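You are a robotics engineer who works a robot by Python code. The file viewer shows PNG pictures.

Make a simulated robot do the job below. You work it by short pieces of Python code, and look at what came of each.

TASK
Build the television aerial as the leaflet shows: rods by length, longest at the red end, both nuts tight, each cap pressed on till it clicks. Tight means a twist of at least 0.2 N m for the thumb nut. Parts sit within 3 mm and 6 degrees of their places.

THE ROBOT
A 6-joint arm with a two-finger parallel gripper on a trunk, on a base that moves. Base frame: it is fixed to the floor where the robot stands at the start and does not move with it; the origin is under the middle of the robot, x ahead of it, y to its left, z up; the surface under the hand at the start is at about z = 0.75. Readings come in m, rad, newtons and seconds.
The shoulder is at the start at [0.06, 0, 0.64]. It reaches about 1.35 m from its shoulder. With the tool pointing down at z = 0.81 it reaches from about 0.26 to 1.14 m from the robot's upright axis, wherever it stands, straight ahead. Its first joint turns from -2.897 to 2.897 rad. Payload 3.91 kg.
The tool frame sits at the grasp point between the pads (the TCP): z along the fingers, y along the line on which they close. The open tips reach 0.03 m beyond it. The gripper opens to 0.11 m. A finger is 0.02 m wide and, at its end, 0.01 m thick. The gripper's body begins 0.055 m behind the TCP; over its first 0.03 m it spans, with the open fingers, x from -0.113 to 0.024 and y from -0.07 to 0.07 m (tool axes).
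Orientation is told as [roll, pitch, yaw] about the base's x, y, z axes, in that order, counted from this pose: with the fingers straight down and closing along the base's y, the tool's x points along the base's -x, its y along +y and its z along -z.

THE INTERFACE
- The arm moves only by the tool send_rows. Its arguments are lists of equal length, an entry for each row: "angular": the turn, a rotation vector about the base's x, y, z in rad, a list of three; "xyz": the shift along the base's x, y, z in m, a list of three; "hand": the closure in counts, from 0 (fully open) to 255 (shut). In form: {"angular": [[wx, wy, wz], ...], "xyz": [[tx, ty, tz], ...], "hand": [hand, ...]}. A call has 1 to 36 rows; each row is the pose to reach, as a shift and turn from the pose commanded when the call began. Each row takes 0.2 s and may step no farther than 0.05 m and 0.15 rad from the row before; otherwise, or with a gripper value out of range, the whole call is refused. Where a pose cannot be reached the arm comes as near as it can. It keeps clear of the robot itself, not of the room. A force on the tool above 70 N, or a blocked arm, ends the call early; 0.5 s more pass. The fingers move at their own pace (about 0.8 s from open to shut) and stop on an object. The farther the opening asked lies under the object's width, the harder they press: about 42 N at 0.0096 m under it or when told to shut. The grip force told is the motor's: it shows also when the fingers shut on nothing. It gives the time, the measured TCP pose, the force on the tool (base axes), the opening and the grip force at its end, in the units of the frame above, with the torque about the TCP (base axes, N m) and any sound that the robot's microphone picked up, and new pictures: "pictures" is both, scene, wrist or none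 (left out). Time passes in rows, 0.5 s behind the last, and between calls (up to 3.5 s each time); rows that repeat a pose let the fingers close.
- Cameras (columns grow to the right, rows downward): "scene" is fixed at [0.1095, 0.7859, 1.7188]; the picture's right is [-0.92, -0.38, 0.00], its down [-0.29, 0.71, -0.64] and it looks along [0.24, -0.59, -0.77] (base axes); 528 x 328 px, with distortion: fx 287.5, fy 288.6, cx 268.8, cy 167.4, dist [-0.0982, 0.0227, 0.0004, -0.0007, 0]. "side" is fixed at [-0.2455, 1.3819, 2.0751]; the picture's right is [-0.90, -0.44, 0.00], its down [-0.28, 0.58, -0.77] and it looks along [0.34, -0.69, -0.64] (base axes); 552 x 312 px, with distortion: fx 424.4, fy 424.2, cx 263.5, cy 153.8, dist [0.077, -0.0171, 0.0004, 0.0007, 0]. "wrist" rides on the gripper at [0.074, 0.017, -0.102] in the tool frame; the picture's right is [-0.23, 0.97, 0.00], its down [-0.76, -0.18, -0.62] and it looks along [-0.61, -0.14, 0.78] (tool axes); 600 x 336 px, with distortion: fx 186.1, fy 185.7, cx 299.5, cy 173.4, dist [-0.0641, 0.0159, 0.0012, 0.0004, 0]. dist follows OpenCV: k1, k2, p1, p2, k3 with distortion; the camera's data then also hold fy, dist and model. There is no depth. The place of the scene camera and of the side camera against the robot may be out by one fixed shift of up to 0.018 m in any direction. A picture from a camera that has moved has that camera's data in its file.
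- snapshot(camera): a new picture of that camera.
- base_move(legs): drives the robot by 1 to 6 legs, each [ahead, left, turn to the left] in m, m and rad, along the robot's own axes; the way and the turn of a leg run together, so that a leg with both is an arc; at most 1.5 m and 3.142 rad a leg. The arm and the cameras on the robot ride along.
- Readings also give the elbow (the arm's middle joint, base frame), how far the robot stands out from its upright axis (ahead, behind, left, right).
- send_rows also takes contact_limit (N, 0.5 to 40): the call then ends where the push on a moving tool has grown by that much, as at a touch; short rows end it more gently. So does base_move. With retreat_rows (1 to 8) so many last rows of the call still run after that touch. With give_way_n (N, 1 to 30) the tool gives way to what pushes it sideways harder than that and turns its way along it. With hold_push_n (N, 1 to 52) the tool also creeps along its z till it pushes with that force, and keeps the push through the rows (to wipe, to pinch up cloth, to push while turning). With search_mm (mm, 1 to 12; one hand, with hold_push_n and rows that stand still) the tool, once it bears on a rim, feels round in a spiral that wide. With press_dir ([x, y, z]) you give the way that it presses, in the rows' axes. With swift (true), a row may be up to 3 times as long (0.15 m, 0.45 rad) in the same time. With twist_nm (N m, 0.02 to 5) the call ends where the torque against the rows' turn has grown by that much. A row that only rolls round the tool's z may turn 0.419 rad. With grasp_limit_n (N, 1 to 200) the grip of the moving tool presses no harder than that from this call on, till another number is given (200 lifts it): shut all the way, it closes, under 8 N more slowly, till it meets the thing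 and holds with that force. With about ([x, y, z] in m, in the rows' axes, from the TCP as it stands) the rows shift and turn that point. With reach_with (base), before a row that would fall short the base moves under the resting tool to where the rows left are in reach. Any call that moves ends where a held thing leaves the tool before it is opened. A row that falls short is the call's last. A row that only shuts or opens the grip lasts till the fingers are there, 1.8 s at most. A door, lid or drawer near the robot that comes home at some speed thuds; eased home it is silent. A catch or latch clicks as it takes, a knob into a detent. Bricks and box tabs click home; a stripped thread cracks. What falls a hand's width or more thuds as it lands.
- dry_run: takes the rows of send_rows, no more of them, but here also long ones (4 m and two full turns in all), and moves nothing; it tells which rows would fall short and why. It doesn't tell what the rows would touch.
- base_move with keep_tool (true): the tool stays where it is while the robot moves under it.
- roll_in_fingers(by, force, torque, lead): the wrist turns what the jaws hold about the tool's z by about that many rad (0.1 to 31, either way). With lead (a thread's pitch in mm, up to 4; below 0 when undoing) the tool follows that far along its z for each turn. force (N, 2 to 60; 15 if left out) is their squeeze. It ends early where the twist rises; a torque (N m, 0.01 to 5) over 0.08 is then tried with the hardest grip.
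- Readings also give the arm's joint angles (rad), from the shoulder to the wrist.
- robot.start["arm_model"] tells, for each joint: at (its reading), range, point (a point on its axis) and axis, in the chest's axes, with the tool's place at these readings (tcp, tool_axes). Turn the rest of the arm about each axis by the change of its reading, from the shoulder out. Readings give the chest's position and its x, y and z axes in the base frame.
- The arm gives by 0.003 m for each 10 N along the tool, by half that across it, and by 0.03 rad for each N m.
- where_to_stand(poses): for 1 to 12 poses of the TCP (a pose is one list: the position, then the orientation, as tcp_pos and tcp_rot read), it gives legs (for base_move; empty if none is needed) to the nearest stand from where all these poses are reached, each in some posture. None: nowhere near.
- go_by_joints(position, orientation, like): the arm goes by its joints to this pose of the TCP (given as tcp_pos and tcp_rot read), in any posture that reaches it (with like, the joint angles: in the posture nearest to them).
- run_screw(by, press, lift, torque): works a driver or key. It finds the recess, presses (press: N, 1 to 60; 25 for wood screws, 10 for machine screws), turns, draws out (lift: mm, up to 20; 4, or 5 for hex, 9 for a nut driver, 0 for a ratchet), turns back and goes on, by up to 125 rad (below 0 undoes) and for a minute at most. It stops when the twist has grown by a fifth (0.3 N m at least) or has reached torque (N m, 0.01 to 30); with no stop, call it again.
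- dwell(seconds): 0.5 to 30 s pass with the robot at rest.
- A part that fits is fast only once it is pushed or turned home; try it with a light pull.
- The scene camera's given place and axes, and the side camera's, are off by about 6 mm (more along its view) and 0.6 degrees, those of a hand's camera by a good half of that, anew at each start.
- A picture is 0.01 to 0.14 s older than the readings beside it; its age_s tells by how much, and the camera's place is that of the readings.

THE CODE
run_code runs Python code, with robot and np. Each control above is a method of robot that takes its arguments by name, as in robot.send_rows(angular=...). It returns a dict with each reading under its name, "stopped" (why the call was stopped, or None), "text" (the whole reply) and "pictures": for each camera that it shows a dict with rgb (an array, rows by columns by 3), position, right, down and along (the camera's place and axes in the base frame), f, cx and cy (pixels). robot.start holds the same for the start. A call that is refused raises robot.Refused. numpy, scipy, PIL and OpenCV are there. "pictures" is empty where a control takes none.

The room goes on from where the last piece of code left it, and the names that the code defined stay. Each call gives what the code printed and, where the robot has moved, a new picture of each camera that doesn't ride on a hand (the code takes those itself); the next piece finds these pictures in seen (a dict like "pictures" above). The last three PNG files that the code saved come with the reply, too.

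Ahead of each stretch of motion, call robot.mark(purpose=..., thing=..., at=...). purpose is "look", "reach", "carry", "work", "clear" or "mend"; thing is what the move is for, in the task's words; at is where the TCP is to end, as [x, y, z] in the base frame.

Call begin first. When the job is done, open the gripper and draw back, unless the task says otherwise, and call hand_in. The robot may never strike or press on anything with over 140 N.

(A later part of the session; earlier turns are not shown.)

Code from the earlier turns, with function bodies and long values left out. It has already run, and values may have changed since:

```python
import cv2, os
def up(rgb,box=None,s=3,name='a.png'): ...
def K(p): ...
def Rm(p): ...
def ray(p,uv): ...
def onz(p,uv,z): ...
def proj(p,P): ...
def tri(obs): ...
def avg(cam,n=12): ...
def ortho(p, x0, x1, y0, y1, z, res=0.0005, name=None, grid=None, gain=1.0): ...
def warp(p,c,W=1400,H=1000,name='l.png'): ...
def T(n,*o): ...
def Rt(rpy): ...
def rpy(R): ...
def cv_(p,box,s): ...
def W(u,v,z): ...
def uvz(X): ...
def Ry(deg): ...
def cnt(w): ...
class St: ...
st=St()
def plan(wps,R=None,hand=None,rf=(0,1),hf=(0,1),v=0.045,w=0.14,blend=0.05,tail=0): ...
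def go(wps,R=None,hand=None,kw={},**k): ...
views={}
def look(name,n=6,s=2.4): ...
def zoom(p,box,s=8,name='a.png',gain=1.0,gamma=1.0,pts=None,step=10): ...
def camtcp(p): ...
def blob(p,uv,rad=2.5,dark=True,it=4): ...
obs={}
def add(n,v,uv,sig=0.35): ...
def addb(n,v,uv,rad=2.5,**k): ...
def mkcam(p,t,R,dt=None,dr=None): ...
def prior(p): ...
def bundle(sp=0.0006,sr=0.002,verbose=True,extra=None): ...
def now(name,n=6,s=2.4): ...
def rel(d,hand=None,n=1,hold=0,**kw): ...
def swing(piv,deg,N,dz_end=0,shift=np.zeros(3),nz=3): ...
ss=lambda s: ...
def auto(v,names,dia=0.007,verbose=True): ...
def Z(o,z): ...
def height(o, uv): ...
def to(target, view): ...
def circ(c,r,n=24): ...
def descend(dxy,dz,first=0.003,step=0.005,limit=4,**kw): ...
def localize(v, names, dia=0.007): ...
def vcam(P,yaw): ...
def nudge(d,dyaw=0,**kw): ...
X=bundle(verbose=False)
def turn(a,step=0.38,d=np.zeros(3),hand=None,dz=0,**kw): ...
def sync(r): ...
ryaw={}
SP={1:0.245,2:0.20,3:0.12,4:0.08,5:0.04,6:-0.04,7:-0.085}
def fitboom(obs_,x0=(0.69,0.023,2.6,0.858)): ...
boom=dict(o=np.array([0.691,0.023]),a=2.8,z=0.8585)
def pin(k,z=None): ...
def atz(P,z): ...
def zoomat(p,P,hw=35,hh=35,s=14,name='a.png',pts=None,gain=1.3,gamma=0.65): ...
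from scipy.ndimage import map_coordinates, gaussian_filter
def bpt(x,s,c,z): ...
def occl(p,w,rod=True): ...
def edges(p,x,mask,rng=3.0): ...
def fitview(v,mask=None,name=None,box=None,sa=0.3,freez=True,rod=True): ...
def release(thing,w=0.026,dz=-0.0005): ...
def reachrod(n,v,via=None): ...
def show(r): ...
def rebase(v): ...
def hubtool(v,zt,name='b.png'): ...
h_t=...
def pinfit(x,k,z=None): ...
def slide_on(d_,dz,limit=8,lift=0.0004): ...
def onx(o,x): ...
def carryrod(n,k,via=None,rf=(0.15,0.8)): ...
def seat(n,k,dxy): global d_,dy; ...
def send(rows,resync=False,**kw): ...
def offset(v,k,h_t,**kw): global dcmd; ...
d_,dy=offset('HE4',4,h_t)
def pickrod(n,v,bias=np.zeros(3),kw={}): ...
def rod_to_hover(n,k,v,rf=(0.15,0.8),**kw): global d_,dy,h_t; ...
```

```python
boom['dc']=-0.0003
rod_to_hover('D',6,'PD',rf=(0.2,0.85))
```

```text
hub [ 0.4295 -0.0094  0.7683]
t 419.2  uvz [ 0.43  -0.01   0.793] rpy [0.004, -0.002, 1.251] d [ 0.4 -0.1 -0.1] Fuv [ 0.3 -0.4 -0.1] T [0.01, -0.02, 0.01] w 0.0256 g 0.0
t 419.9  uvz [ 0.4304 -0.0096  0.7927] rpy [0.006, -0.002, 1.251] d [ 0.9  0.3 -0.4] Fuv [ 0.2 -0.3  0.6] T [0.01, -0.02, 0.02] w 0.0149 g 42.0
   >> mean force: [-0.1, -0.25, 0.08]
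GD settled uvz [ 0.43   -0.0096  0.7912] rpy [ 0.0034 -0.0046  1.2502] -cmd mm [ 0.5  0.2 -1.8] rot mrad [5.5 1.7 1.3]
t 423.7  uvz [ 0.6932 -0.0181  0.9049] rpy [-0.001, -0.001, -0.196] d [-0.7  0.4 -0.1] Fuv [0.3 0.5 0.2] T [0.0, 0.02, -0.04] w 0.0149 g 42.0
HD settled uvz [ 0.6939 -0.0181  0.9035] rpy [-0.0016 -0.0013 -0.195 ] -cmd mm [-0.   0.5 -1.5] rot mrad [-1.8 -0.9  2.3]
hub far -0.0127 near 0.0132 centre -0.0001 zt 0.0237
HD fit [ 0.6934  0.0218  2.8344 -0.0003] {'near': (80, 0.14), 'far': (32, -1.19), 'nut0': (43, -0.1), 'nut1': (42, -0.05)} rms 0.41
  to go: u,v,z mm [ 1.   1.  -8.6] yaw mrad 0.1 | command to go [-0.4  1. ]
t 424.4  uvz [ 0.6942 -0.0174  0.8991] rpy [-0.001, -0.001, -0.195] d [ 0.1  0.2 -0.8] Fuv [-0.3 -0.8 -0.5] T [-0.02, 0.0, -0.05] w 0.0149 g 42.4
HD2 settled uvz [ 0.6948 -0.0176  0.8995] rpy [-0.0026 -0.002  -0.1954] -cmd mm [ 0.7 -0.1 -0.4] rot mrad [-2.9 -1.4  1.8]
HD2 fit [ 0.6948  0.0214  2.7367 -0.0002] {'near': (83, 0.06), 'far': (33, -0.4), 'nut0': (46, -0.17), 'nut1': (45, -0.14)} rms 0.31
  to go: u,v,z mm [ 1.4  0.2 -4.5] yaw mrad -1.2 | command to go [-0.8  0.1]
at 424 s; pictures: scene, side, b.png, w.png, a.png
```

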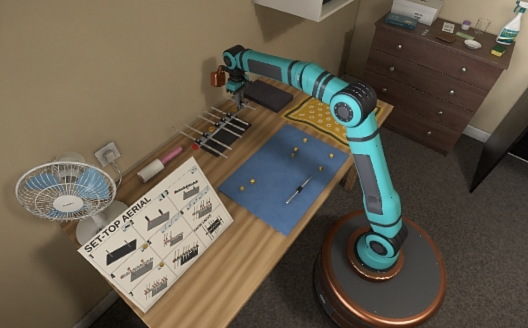

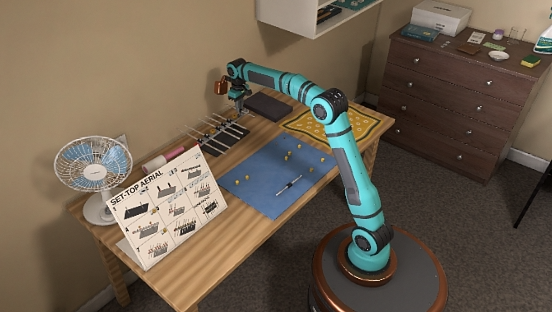

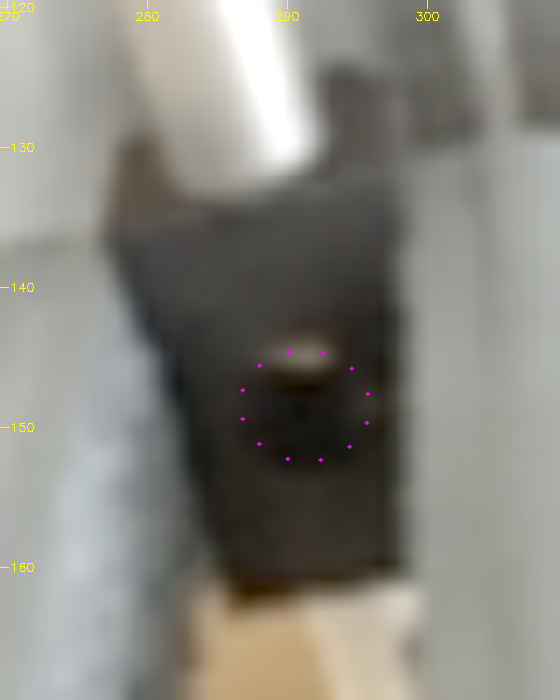

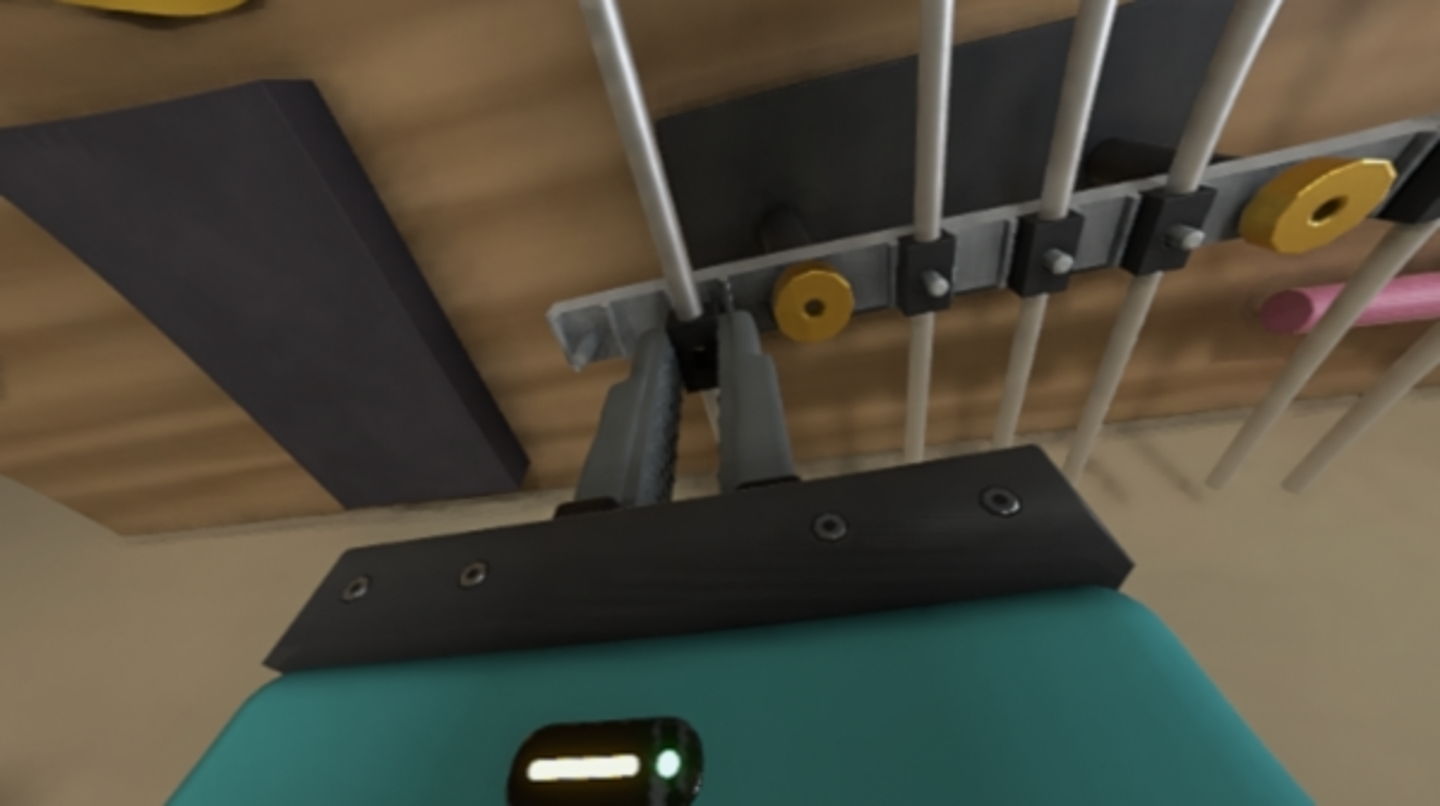

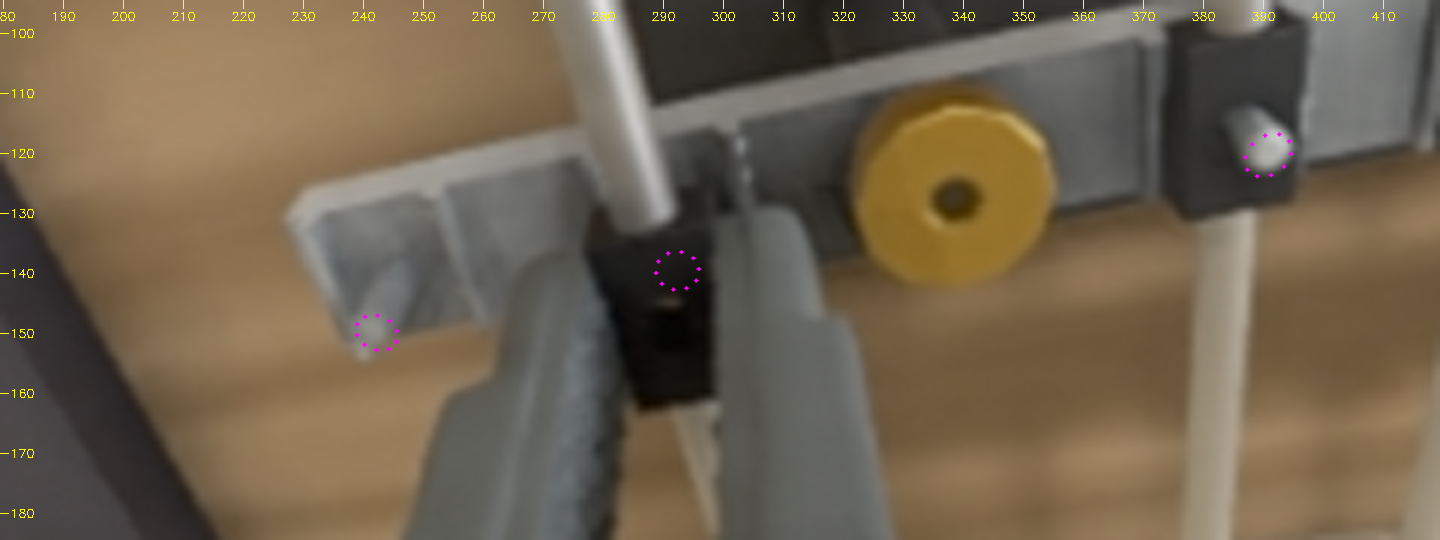

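```python
if seat('D',6,W(0.0007,0.0,0)):
    up(views['HD3']['rgb'],None,2.4,'a.png')
    release('rod 195 mm')
    p=reachrod('G','PG'); localize('PG',['hubG'])
```

```text
t 427.4 STOP uvz [ 0.6946 -0.0168  0.8754] rpy [-0.001, -0.001, -0.196] d [-0.3  0.8  3.5] Fuv [-1.  -0.2  1.5] T [0.03, -0.02, 0.0] w 0.0149 g 42.1
   >> stopped in row 11: the force on the tool changed by as much as was asked; the commanded pose now lies on the row's line, as far along as the
HD3 settled uvz [ 0.6939 -0.0175  0.876 ] rpy [-0.0002 -0.0008 -0.1951] -cmd mm [-0.9  0.   0.6] rot mrad [-0.4 -0.7  2. ]
HD3 fit [ 0.6922  0.0219  2.6919 -0.0005] {'near': (74, 0.45), 'far': (27, 0.05), 'nut0': (45, 0.39), 'nut1': (21, -0.05)} rms 0.46
  to go: u,v,z mm [-0.3  0.4 18.7] yaw mrad -2.2 | command to go [-1.4 -0. ]
t 428.4  uvz [ 0.6958 -0.0169  0.8762] rpy [0.0, 0.001, -0.196] d [1.  0.7 1.3] Fuv [-1.1  0.2  0.2] T [0.03, 0.01, 0.01] w 0.0261 g 0.0
t 432.8  uvz [0.2306 0.1631 0.8253] rpy [0.0, -0.004, 1.301] d [-0.2 -0.5  0.3] Fuv [ 1.1 -0.2 -0.1] T [0.02, 0.0, 0.01] w 0.0261 g 0.0
PG settled uvz [0.2312 0.1641 0.8255] rpy [-0.0018 -0.004   1.2955] -cmd mm [0.3 0.5 0.5] rot mrad [ 3.4 -2.8  2. ]
loc PG [0.2318 0.1642 0.8256] [ 0.7 -0.1  0.2 -0.  -0.2  0. ] res [-0.1  0. ]
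at 433 s; pictures: scene, side, a.png, w.png
```

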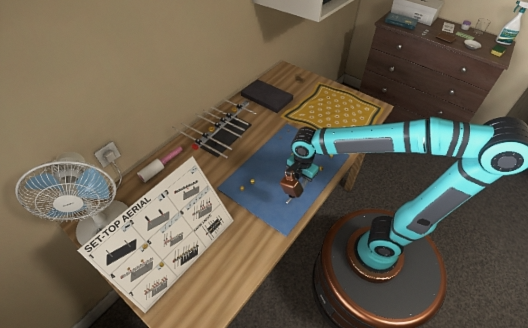

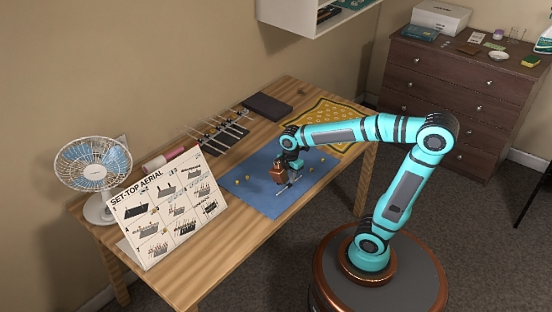

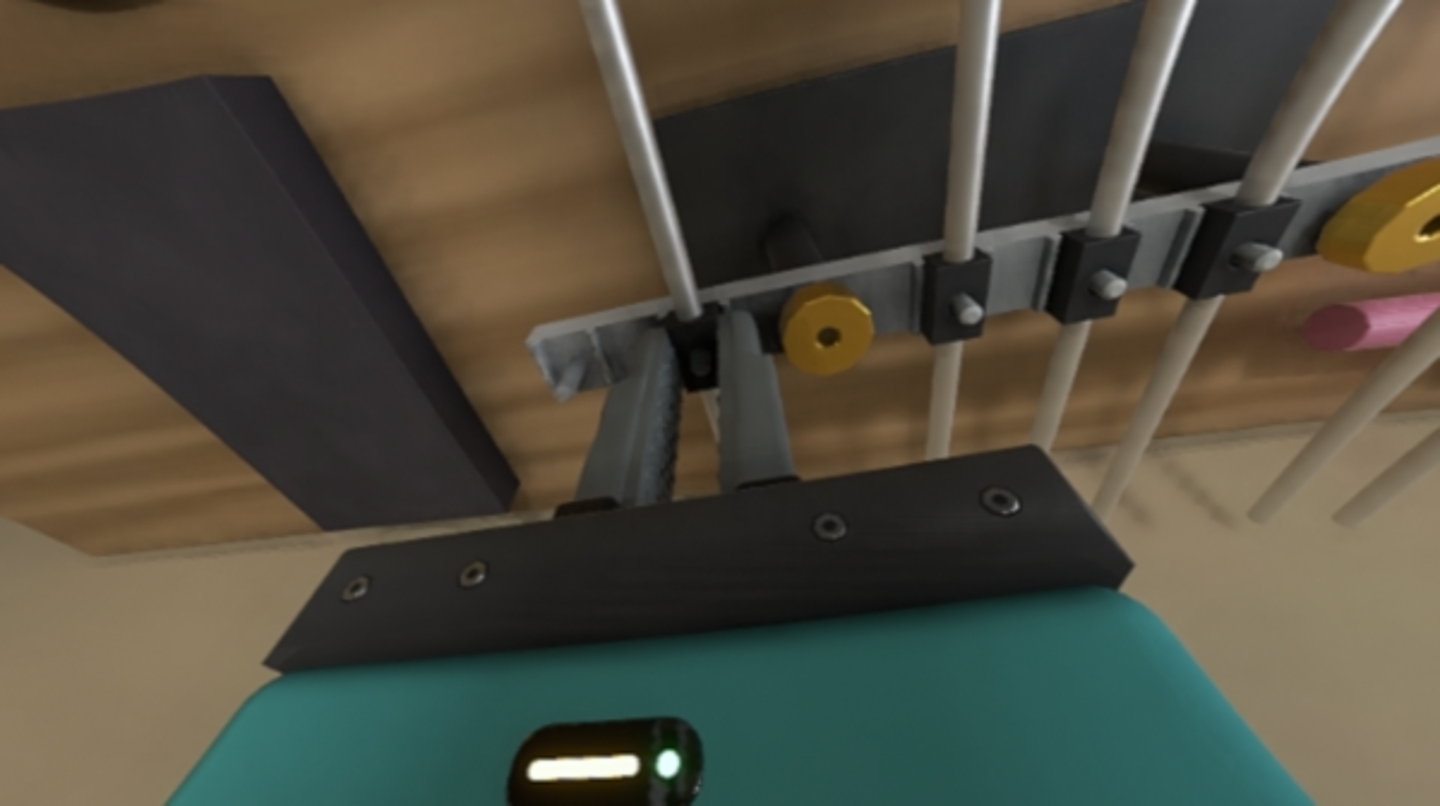

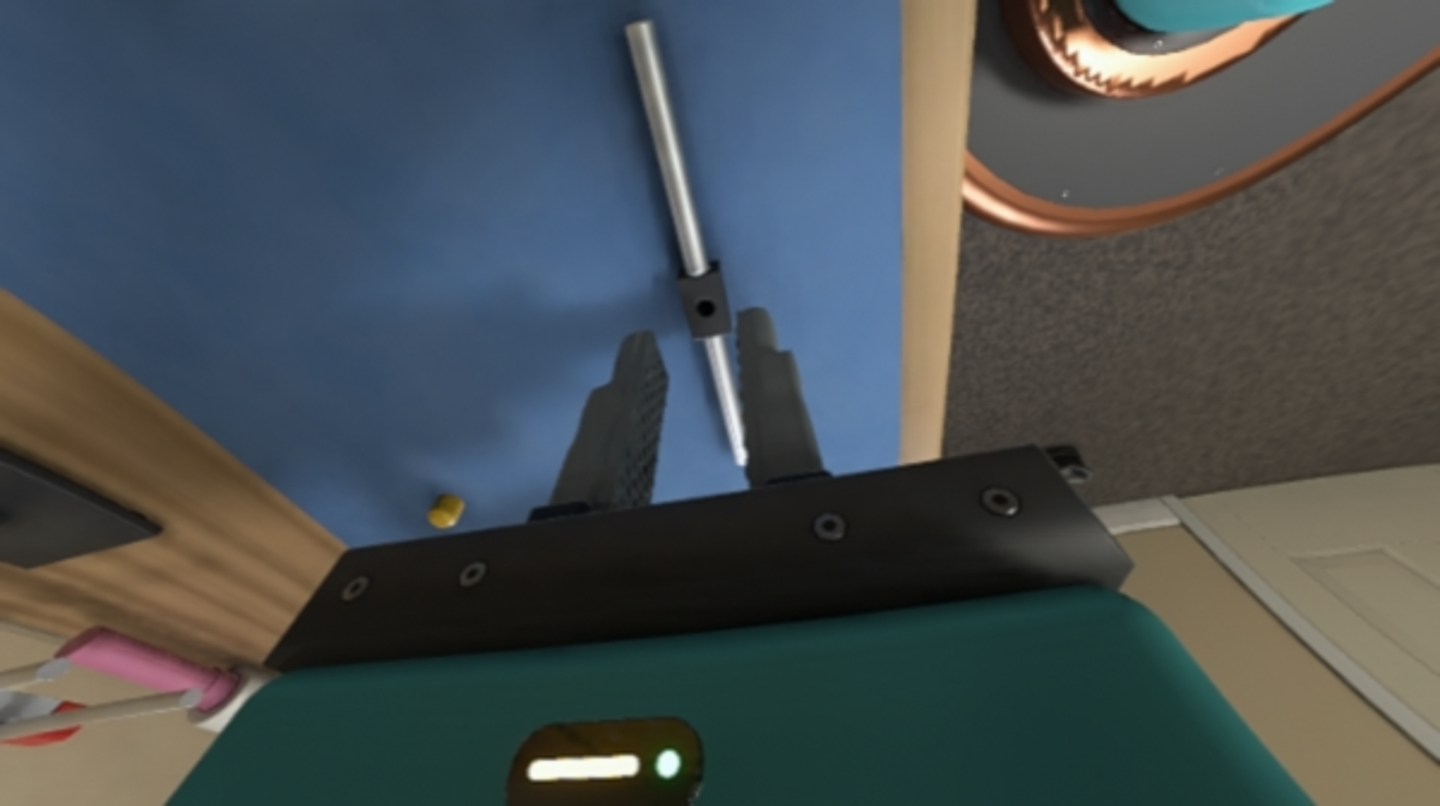

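```python
boom.update(o=np.array([0.6927,0.0216]))
rod_to_hover('G',7,'PG')
```

```text
hub [0.2307 0.1634 0.7683]
t 434.0  uvz [0.2318 0.1628 0.7927] rpy [0.0, -0.002, 1.301] d [ 1.8 -0.2  1.3] Fuv [-0.2 -0.5 -0.7] T [0.0, -0.01, -0.01] w 0.0261 g 0.0
t 434.8  uvz [0.2315 0.1627 0.7923] rpy [0.002, -0.002, 1.301] d [ 1.5 -0.3  0.9] Fuv [ 0.1 -0.5 -0.3] T [0.04, 0.03, -0.01] w 0.0147 g 42.1
   >> mean force: [-0.09, -0.36, 0.0]
GG settled uvz [0.2307 0.164  0.792 ] rpy [ 0.0007 -0.0034  1.2988] -cmd mm [0.7 1.  0.6] rot mrad [ 3.4 -0.3  5.4]
t 439.6  uvz [ 0.6955 -0.0622  0.9054] rpy [0.0, -0.001, -0.191] d [-1.2  1.1  0.4] Fuv [-0.4  0.1 -0.4] T [-0.02, 0.01, 0.04] w 0.0147 g 41.8
HG settled uvz [ 0.696  -0.0624  0.9053] rpy [ 0.0002  0.0011 -0.1921] -cmd mm [-0.7  0.9  0.3] rot mrad [0.4 1.  5.1]
hub far -0.0127 near 0.0136 centre 0.0001 zt 0.0238
HG fit [0.6919 0.0224 2.7309 0.0006] {'near': (69, -0.07), 'far': (31, -1.86), 'nut0': (46, -0.02), 'nut1': (7, 0.3)} rms 0.28
  to go: u,v,z mm [-0.2  0.9 -9.3] yaw mrad -4.5 | command to go [-0.2  1. ]
t 440.4  uvz [ 0.6961 -0.0608  0.8993] rpy [0.0, -0.001, -0.191] d [-0.4  1.6  0.1] Fuv [0.2 0.1 0.2] T [0.04, 0.01, 0.02] w 0.0147 g 42.5
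HG2 settled uvz [ 0.6964 -0.062   0.899 ] rpy [ 0.0005 -0.0005 -0.1933] -cmd mm [-0.1  0.3 -0.2] rot mrad [ 0.4 -0.6  7.1]
HG2 fit [0.6924 0.0218 2.7116 0.0002] {'near': (66, 0.05), 'far': (34, -0.82), 'nut0': (44, 0.21), 'nut1': (8, 0.25)} rms 0.25
  to go: u,v,z mm [-0.2 -0.1 -3.5] yaw mrad -3.7 | command to go [-0.   0.1]
at 440 s; pictures: scene, side, b.png, w.png, a.png
```

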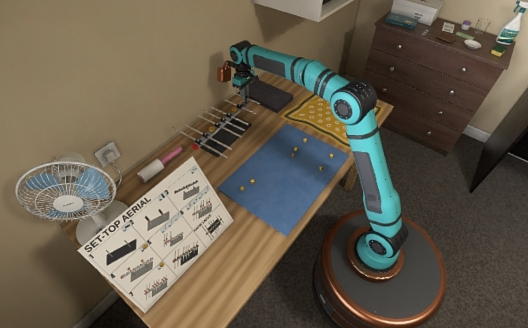

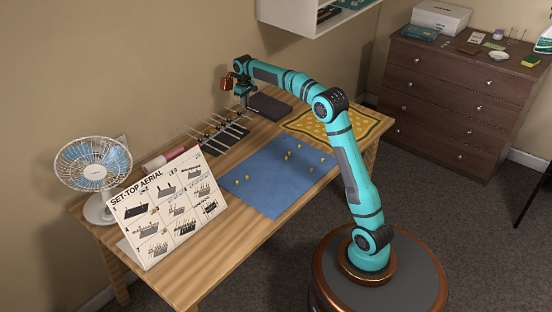

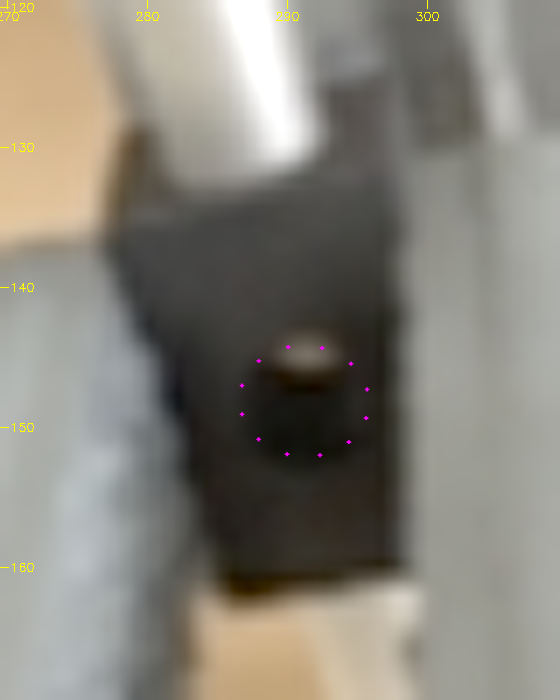

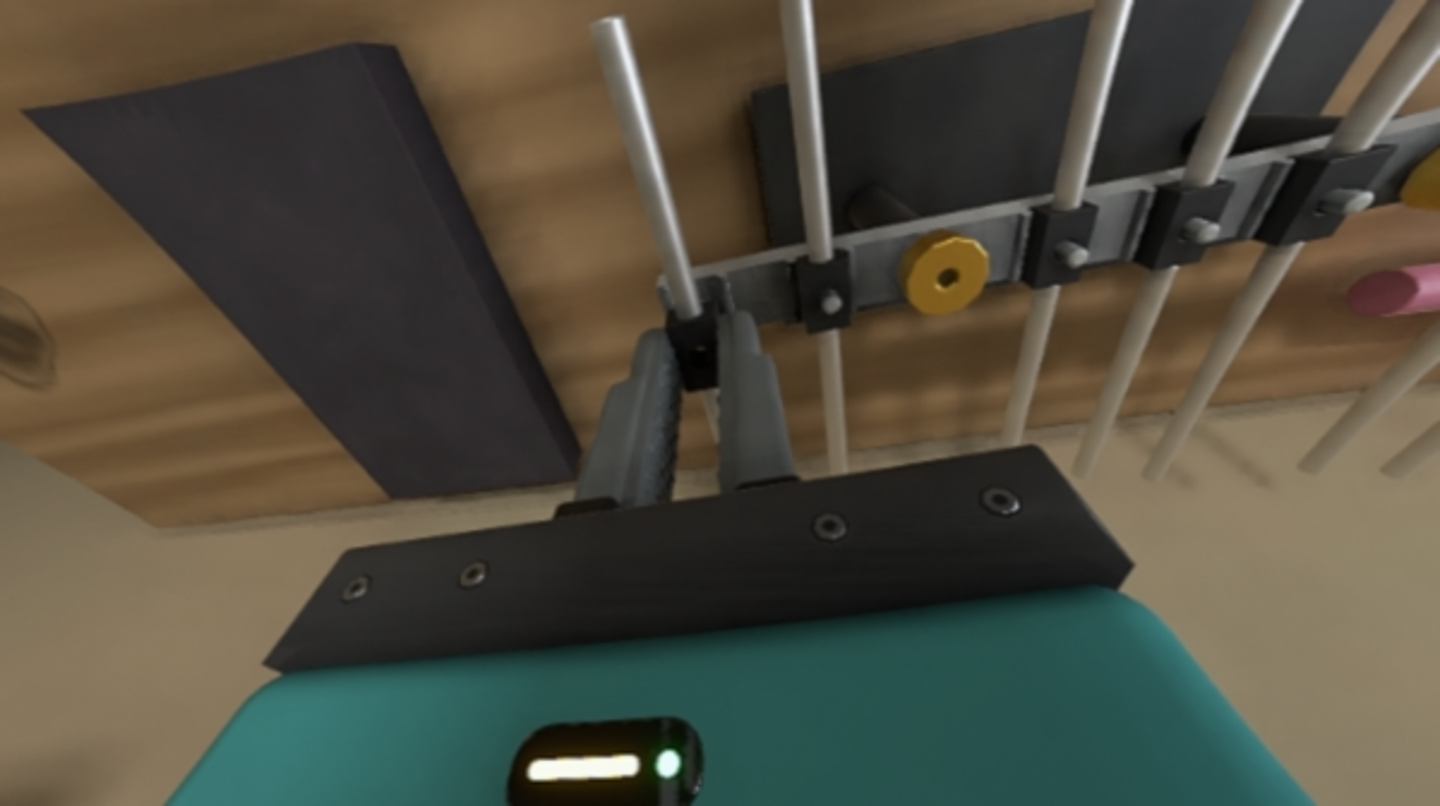

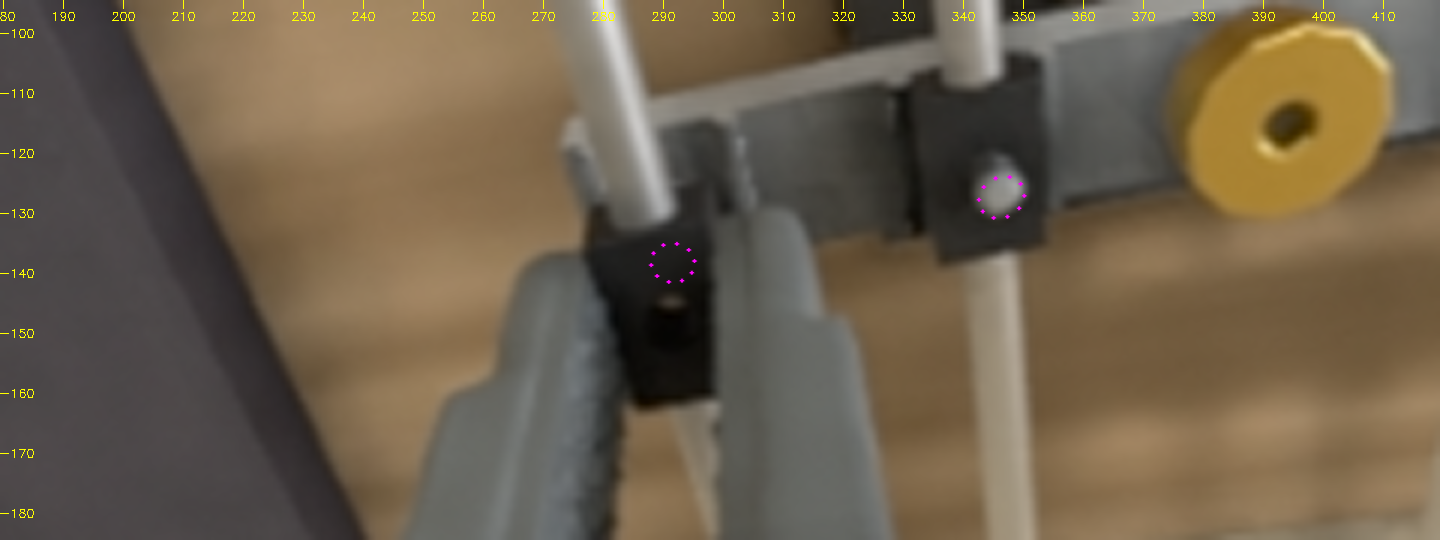

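```python
def capfit(p,P0,r=0.0074,h=0.0142,z0=0.756,name=None):
    C=p['cam']; img=p['f32']; g=img.mean(2); yel=((img[...,0]+img[...,1])/2-img[...,2])/(g+10)*100
    def sil(P,r=r):
        pts=np.r_[circ(atz(P,z0),r,48),circ(atz(P,z0+h-0.002),r,48),circ(atz(P,z0+h),r-0.002,48)]
        return cv2.convexHull(proj(C,pts).astype(np.float32)).reshape(-1,2)
    P=np.array(P0,float)
    for it in range(3):
        hull=sil(P); c0=hull.mean(0); S=6; x0,y0=(c0-22).astype(int)
        xs=(np.arange(44*S)+.5)/S-.5; Xg,Yg=np.meshgrid(xs+x0,xs+y0)
        v=cv2.remap(yel,Xg.astype(np.float32),Yg.astype(np.float32),cv2.INTER_LINEAR)
        th=(np.percentile(v,97)+np.percentile(v,30))/2
        n,lab,stt,cen=cv2.connectedComponentsWithStats((v>th).astype(np.uint8)); j=1+np.argmin(np.linalg.norm(cen[1:]-22*S,axis=1)+1e4*(stt[1:,4]<300))
        m=lab==j; co=np.array([Xg[m].mean(),Yg[m].mean()]); M=cv2.moments(hull); cm=np.array([M['m10'],M['m01']])/M['m00']
        P=P+onz(C,co,z0+h/2)[0]-onz(C,cm,z0+h/2)[0]
    print('cap',uvz(P)[:2],'area ratio',round(m.sum()/S/S/M['m00'],2))
    if name: zoom(p,(x0,y0,x0+44,y0+44),12,name,1.2,0.8,pts=sil(P))
    return atz(P,z0+h)
caps={}
for n,v_ in [('cap1','W24'),('cap2','PC'),('cap3','PC'),('cap4','W24'),('cap5','W39')]: caps[n]=capfit(views[v_],X[n])
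caps['cap6']=capfit(views['PE'],W(0.408,0.253,0.77)); caps['cap7']=capfit(views['W26'],W(0.422,0.308,0.77),name='b.png')
CY=-14+boom['a']
def reachcap(n,v,yaw=None,via=None):
    H=caps[n]; robot.mark(purpose='reach',thing='a yellow cap',at=atz(H,0.789).tolist())
    d=atz(st.P-H,0); d/=np.linalg.norm(d)
    go([atz(st.P,0.93)]+(via or [atz(H+0.03*d,0.895)])+[atz(H,0.823)],Ry(CY if yaw is None else yaw),blend=0.04,rf=(0.1,0.8))
    p=now(v); p['cap']=capfit(p,H,name='b.png'); return p
if seat('G',7,W(-0.0002,0.0,0)):
    up(views['HG3']['rgb'],None,2.4,'a.png')
    release('rod 170 mm')
    p=reachcap('cap1','Pc1')
```

```text
cap [ 0.3617 -0.0884] area ratio 0.97
cap [ 0.3646 -0.0151] area ratio 1.01
cap [0.3548 0.0255] area ratio 0.95
cap [ 0.2148 -0.0765] area ratio 0.99
cap [0.2135 0.0158] area ratio 0.96
cap [0.4069 0.2482] area ratio 0.9
cap [0.4171 0.3011] area ratio 0.87
t 442.9  uvz [ 0.697  -0.0623  0.8759] rpy [0.0, -0.003, -0.191] d [0.7 0.  3.7] Fuv [1.5 0.3 5.8] T [0.03, -0.03, -0.01] w 0.0147 g 41.6
HG3 settled uvz [ 0.6965 -0.0628  0.8748] rpy [-0.0004 -0.0021 -0.1939] -cmd mm [ 0.2 -0.4  2.6] rot mrad [-0.8 -1.9  6.5]
HG3 fit [ 0.6929  0.0214  2.5519 -0.0003] {'near': (58, 0.06), 'far': (23, -0.61), 'nut0': (31, 0.02), 'nut1': (0, 0.0)} rms 0.24
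  to go: u,v,z mm [-0.1  0.3 20.2] yaw mrad -5.9 | command to go [0.1 0.1]
t 444.4  uvz [ 0.6971 -0.0621  0.8721] rpy [0.002, 0.001, -0.191] d [0.8 0.3 0.4] Fuv [ 0.7 -0.3 -0.2] T [0.02, -0.02, 0.0] w 0.0256 g 0.0
t 447.3  uvz [ 0.3616 -0.0878  0.8249] rpy [0.002, 0.001, -0.191] d [-0.1  0.5  1.9] Fuv [-0.8 -0.4 -0.6] T [-0.03, 0.0, -0.02] w 0.0256 g 0.1
Pc1 settled uvz [ 0.3601 -0.0873  0.8247] rpy [ 0.      0.0014 -0.1945] -cmd mm [-1.6  1.1  1.7] rot mrad [0.3 1.4 2.7]
cap [ 0.3612 -0.0886] area ratio 0.99
at 447 s; pictures: scene, side, a.png, w.png, b.png
```

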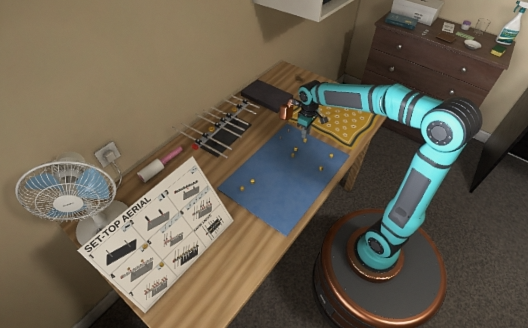

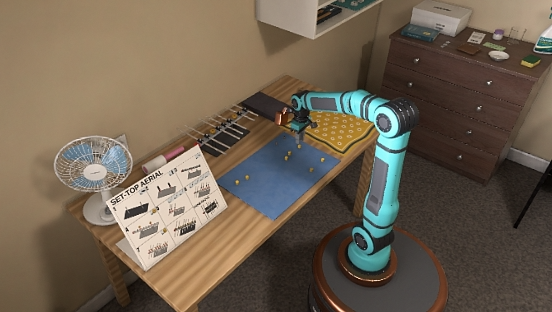

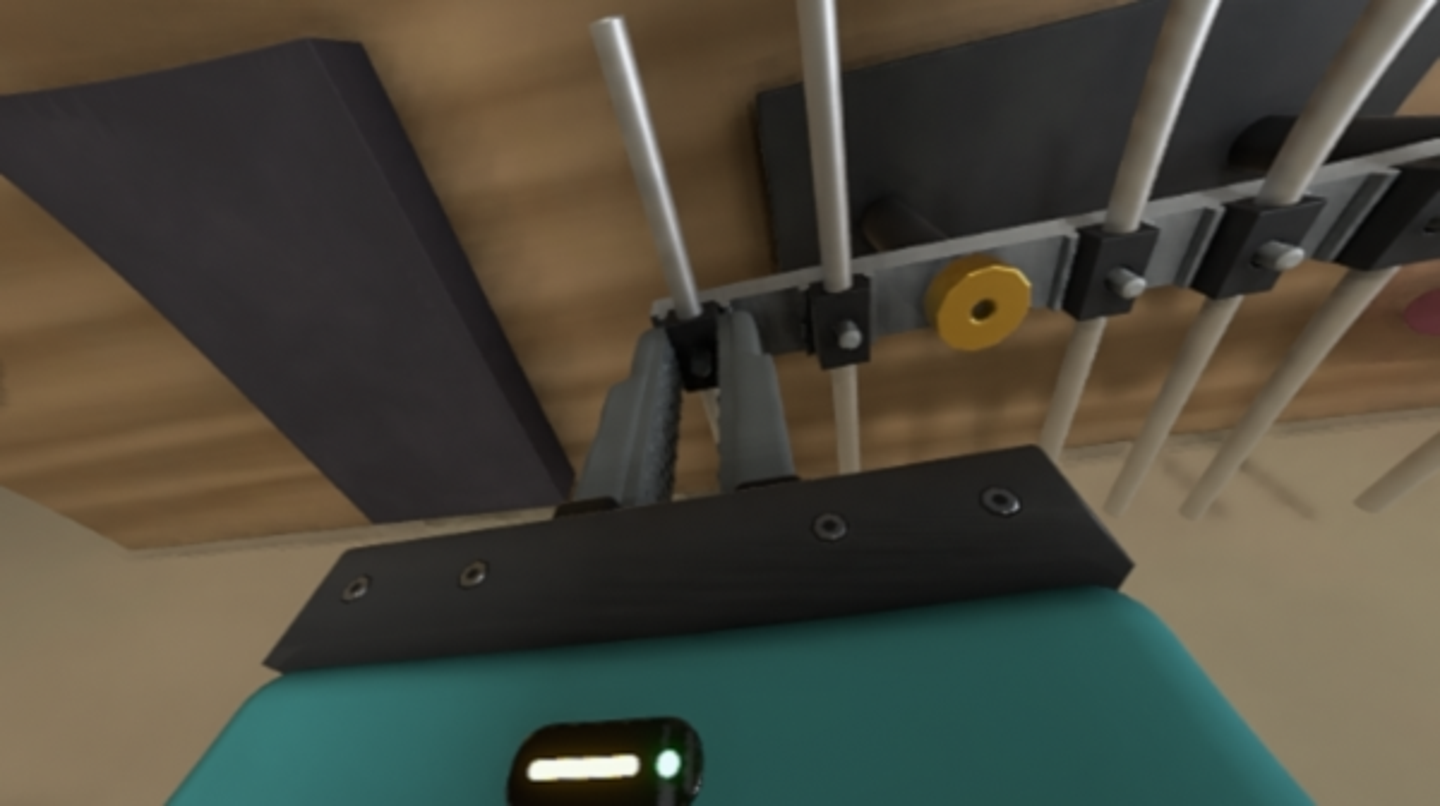

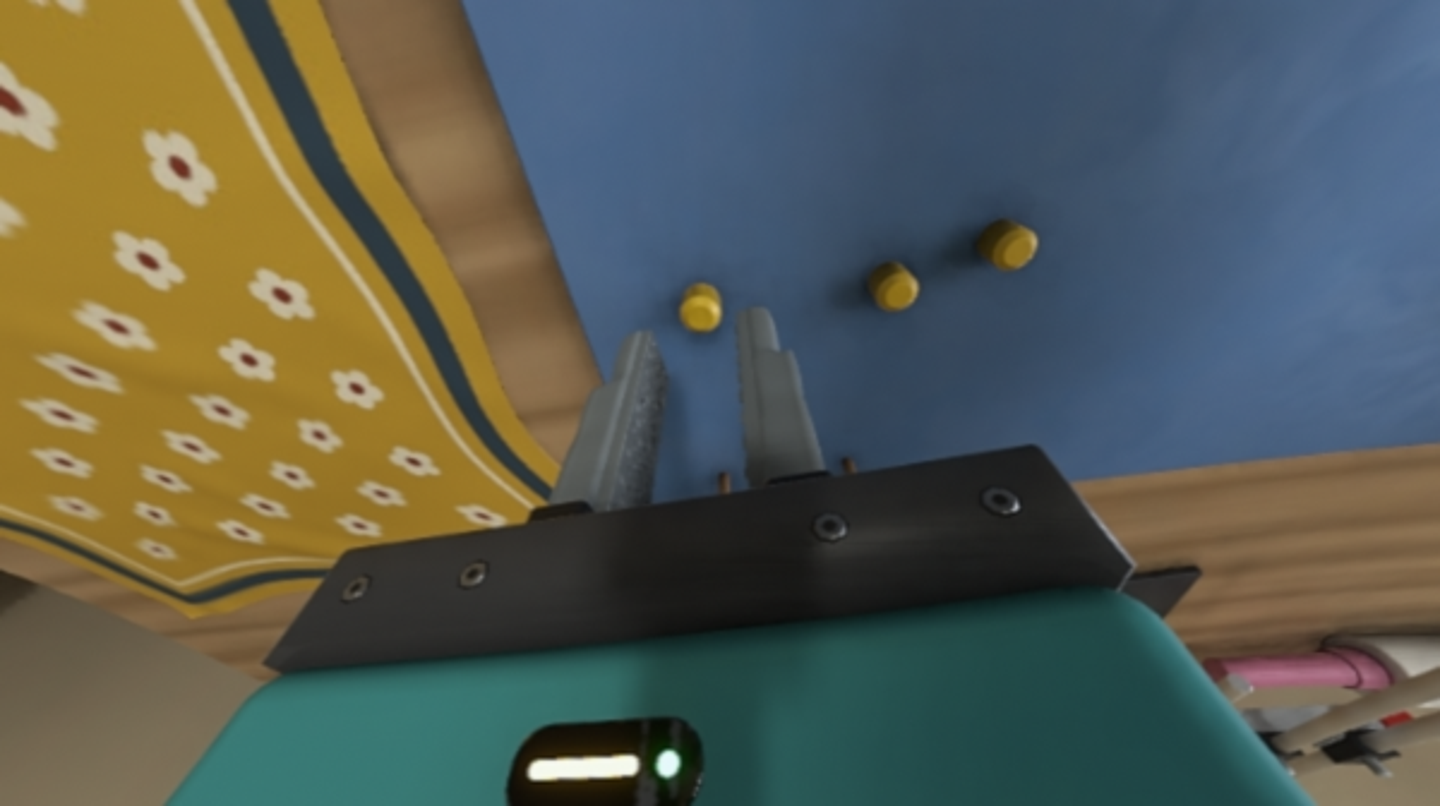

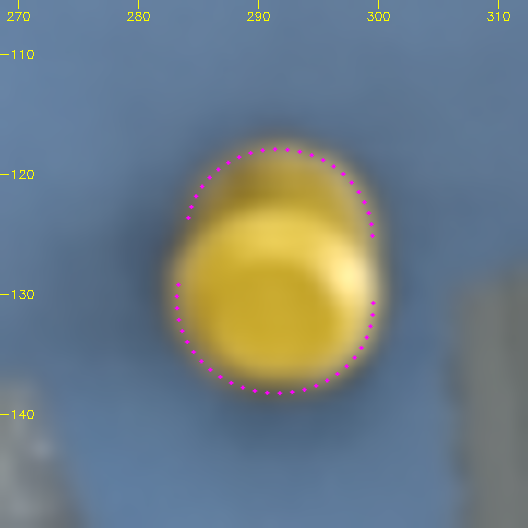

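```python
def captool(v,zb,name='b.png',r=0.0074,h=0.0142):
    p=views[v]; CT=mkcam(p,np.zeros(3),np.eye(3)); img=gaussian_filter(p['f32'],(0.5,0.5,0)); g=img.mean(2); yel=((img[...,0]+img[...,1])/2-img[...,2])/(g+10)*100
    def sil(x):
        pts=np.r_[circ([x,-0.0002,zb],r,96),circ([x,-0.0002,zb-h+0.002],r,96),circ([x,-0.0002,zb-h],r-0.002,96)]; return proj(CT,pts)
    ys=np.arange(120,172,0.1); cx=sil(0)[:,0].mean()
    pr=np.mean([map_coordinates(yel,[ys,0*ys+cx+d],order=1) for d in (-1,0,1)],0); gr=pr[10:]-pr[:-10]; yy=ys[5:-5]
    s0=sil(0); s1=sil(0.001); k=(s1[:,1].mean()-s0[:,1].mean())/0.001
    m1=abs(yy-s0[:,1].min())<5; m2=abs(yy-s0[:,1].max())<5
    top=yy[m1][np.argmax(gr[m1])]; bot=yy[m2][np.argmin(gr[m2])]
    x1=(top-s0[:,1].min())/k; x2=(bot-s0[:,1].max())/k; x=(x1+x2)/2; print('cap in hand x mm',round(x1*1e3,1),round(x2*1e3,1),'zb',round(zb,4))
    if name: zoom(p,(270,120,310,170),12,name,1.6,0.7,pts=cv2.convexHull(sil(x).astype(np.float32)).reshape(-1,2)[::3])
    return np.array([x,-0.0002,zb])
def cap_to_hover(v,k,rf=(0.15,0.8),kw={},zup=0.925):
    global h_t,d_,dy
    p=views[v]; tg=atz(p['cap'],0.7895)
    r=go([st.P+(tg-p['pose'][0])*[0.7,0.7,1]],v=0.025,kw=kw); assert not r['stopped']
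    rel([0,0,0],255,1,1); assert 0.011<st.r['gripper_width']<0.017
    q=now('Gc%d'%k); zb=(q['pose'][0][2]+st.r['tcp_pos'][2])/2-0.756
    h_t=captool('Gc%d'%k,zb,None)
    robot.mark(purpose='carry',thing='cap onto pin %d from the red end'%k,at=pin(k,0.8855).tolist())
    go([atz(st.P,zup),pin(k,0.932),pin(k,0.903)-atz(Ry(CY)@h_t,0)],Ry(CY),blend=0.045,rf=rf)
    p=now('Hc%d'%k); h2=captool('Hc%d'%k,zb); d_,dy=offset('Hc%d'%k,k,h_t,rod=False)
    assert np.linalg.norm(d_[:2])<0.007 and -0.015<d_[2]<-0.004
    nudge(atz((d_+dcmd)/2,d_[2]+0.0035))
    p=now('Hc%d_2'%k); d_,dy=offset('Hc%d_2'%k,k,h_t,rod=False)
    x=p['boom']; pts=np.concatenate([proj(p['cam'],circ(pinfit(x,j),0.003,10)) for j in SP])
    zoom(p,(180,95,420,185),6,'a.png',1.2,0.8,pts=pts)
cap_to_hover('Pc1',7)
```

```text
t 448.6  uvz [ 0.3622 -0.0881  0.7886] rpy [0.002, 0.001, -0.191] d [-0.3  1.2  0.8] Fuv [-0.5  0.4 -0.1] T [0.02, 0.02, -0.02] w 0.0256 g 0.0
t 449.3  uvz [ 0.3625 -0.0878  0.7884] rpy [0.001, 0.004, -0.194] d [0.  1.5 0.6] Fuv [ 0.3 -0.7 -0.2] T [0.01, -0.03, 0.0] w 0.0137 g 42.6
   >> mean force: [-0.24, -0.3, 0.14]
Gc7 settled uvz [ 0.3627 -0.0878  0.788 ] rpy [ 0.0011  0.0037 -0.1929] -cmd mm [0.2 1.5 0.1] rot mrad [1.8 3.5 4.3]
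cap in hand x mm 0.9 1.6 zb 0.0322
t 452.6  uvz [ 0.6977 -0.0631  0.9034] rpy [0.001, 0.004, -0.194] d [-0.3 -0.   0.4] Fuv [-0.7  1.   0. ] T [-0.01, 0.01, 0.03] w 0.0137 g 42.2
Hc7 settled uvz [ 0.6983 -0.0648  0.9027] rpy [ 0.0024  0.0014 -0.1934] -cmd mm [ 0.3 -1.7 -0.3] rot mrad [2.6 0.9 3.9]
cap in hand x mm 2.7 1.6 zb 0.0322
Hc7 fit [0.6935 0.0213 2.6917 0.0009] {'near': (68, 0.04), 'far': (28, -1.41), 'nut0': (45, -0.02), 'nut1': (6, 0.38)} rms 0.22
  to go: u,v,z mm [  0.2   2.1 -10.1] yaw mrad -4.0 | command to go [-0.3  0.7]
t 453.2  uvz [ 0.6985 -0.0621  0.8966] rpy [0.001, 0.004, -0.194] d [ 0.6 -0.4  0.2] Fuv [-0.1  0.7 -1. ] T [0.0, 0.01, 0.01] w 0.0137 g 42.3
Hc7_2 settled uvz [ 0.6974 -0.0627  0.8969] rpy [ 0.0006  0.0012 -0.1948] -cmd mm [-0.5 -1.1  0.5] rot mrad [0.8 1.1 2.4]
Hc7_2 fit [ 0.6926  0.0227  2.601  -0.0002] {'near': (68, -0.05), 'far': (35, -1.04), 'nut0': (44, -0.01), 'nut1': (3, -0.59)} rms 0.23
  to go: u,v,z mm [ 0.1  1.5 -5.4] yaw mrad -4.2 | command to go [-0.2 -0.6]
at 453 s; pictures: scene, side, b.png, w.png, a.png
```

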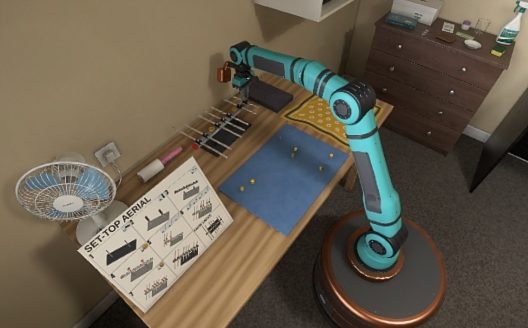

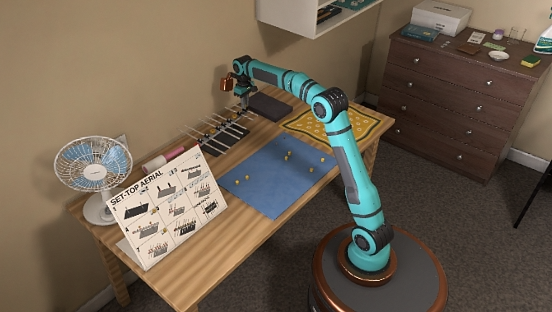

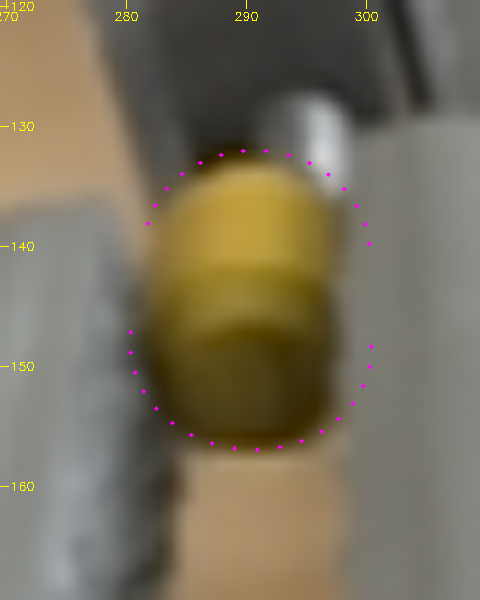

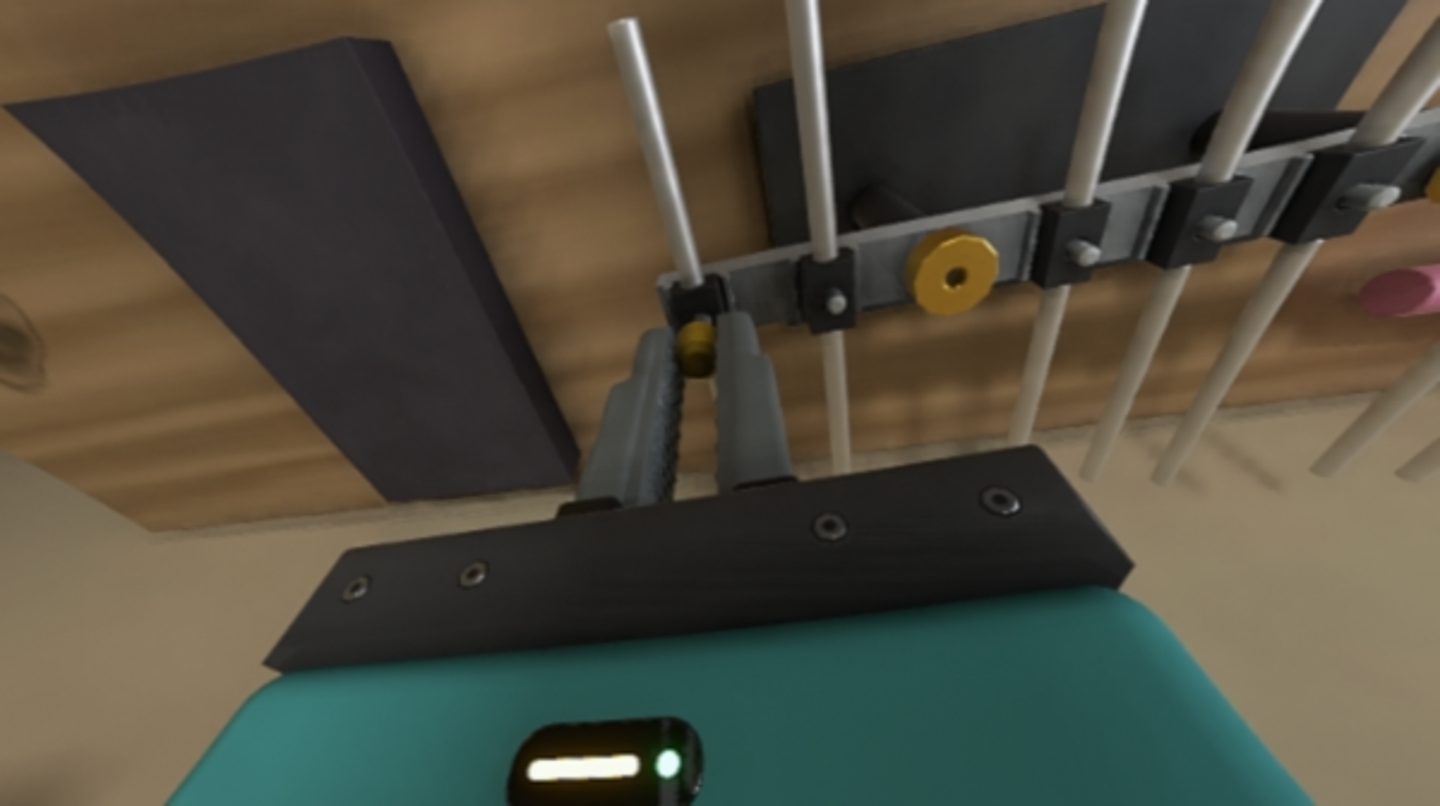

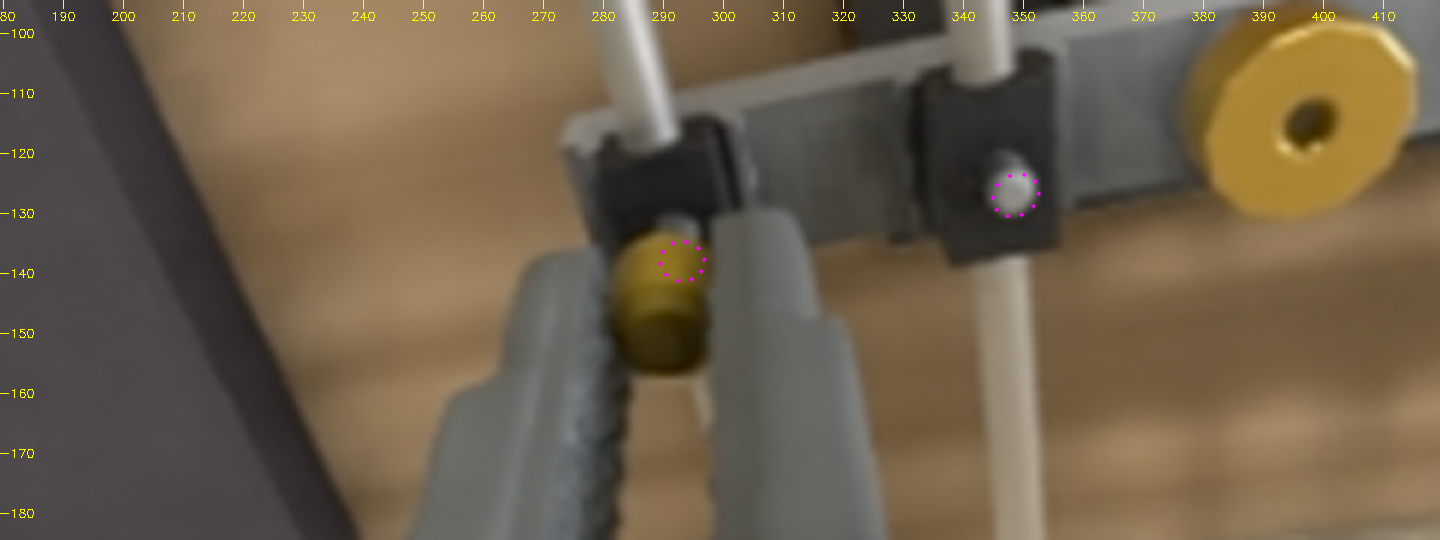

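```python
r=descend(W(0.0,0.001,0),0.016,first=0.003,step=0.002,limit=6)
p=now('Hc7_3'); d_,dy=offset('Hc7_3',7,h_t,rod=False)
```

```text
t 455.3 STOP uvz [ 0.6987 -0.0622  0.8879] rpy [-0.001, 0.006, -0.194] d [ 0.8 -1.6  7.5] Fuv [-2.5 -1.8 -1.2] T [-0.02, 0.05, 0.0] w 0.0137 g 41.8
   >> stopped in row 8: the force on the tool changed by as much as was asked; the commanded pose now lies on the row's line, as far along as the 
Hc7_3 settled uvz [ 0.6988 -0.062   0.8894] rpy [-0.0024  0.0047 -0.1936] -cmd mm [ 0.9 -1.3  1.5] rot mrad [-1.4  5.1  3.7]
Hc7_3 fit [ 0.6938  0.0216  2.7041 -0.0002] {'near': (67, 0.08), 'far': (35, -0.25), 'nut0': (43, 0.08), 'nut1': (0, 0.0)} rms 0.21
  to go: u,v,z mm [ 0.1 -0.2  2.1] yaw mrad -3.6 | command to go [-0.1 -1.5]
at 455 s; pictures: scene, side, w.png
```

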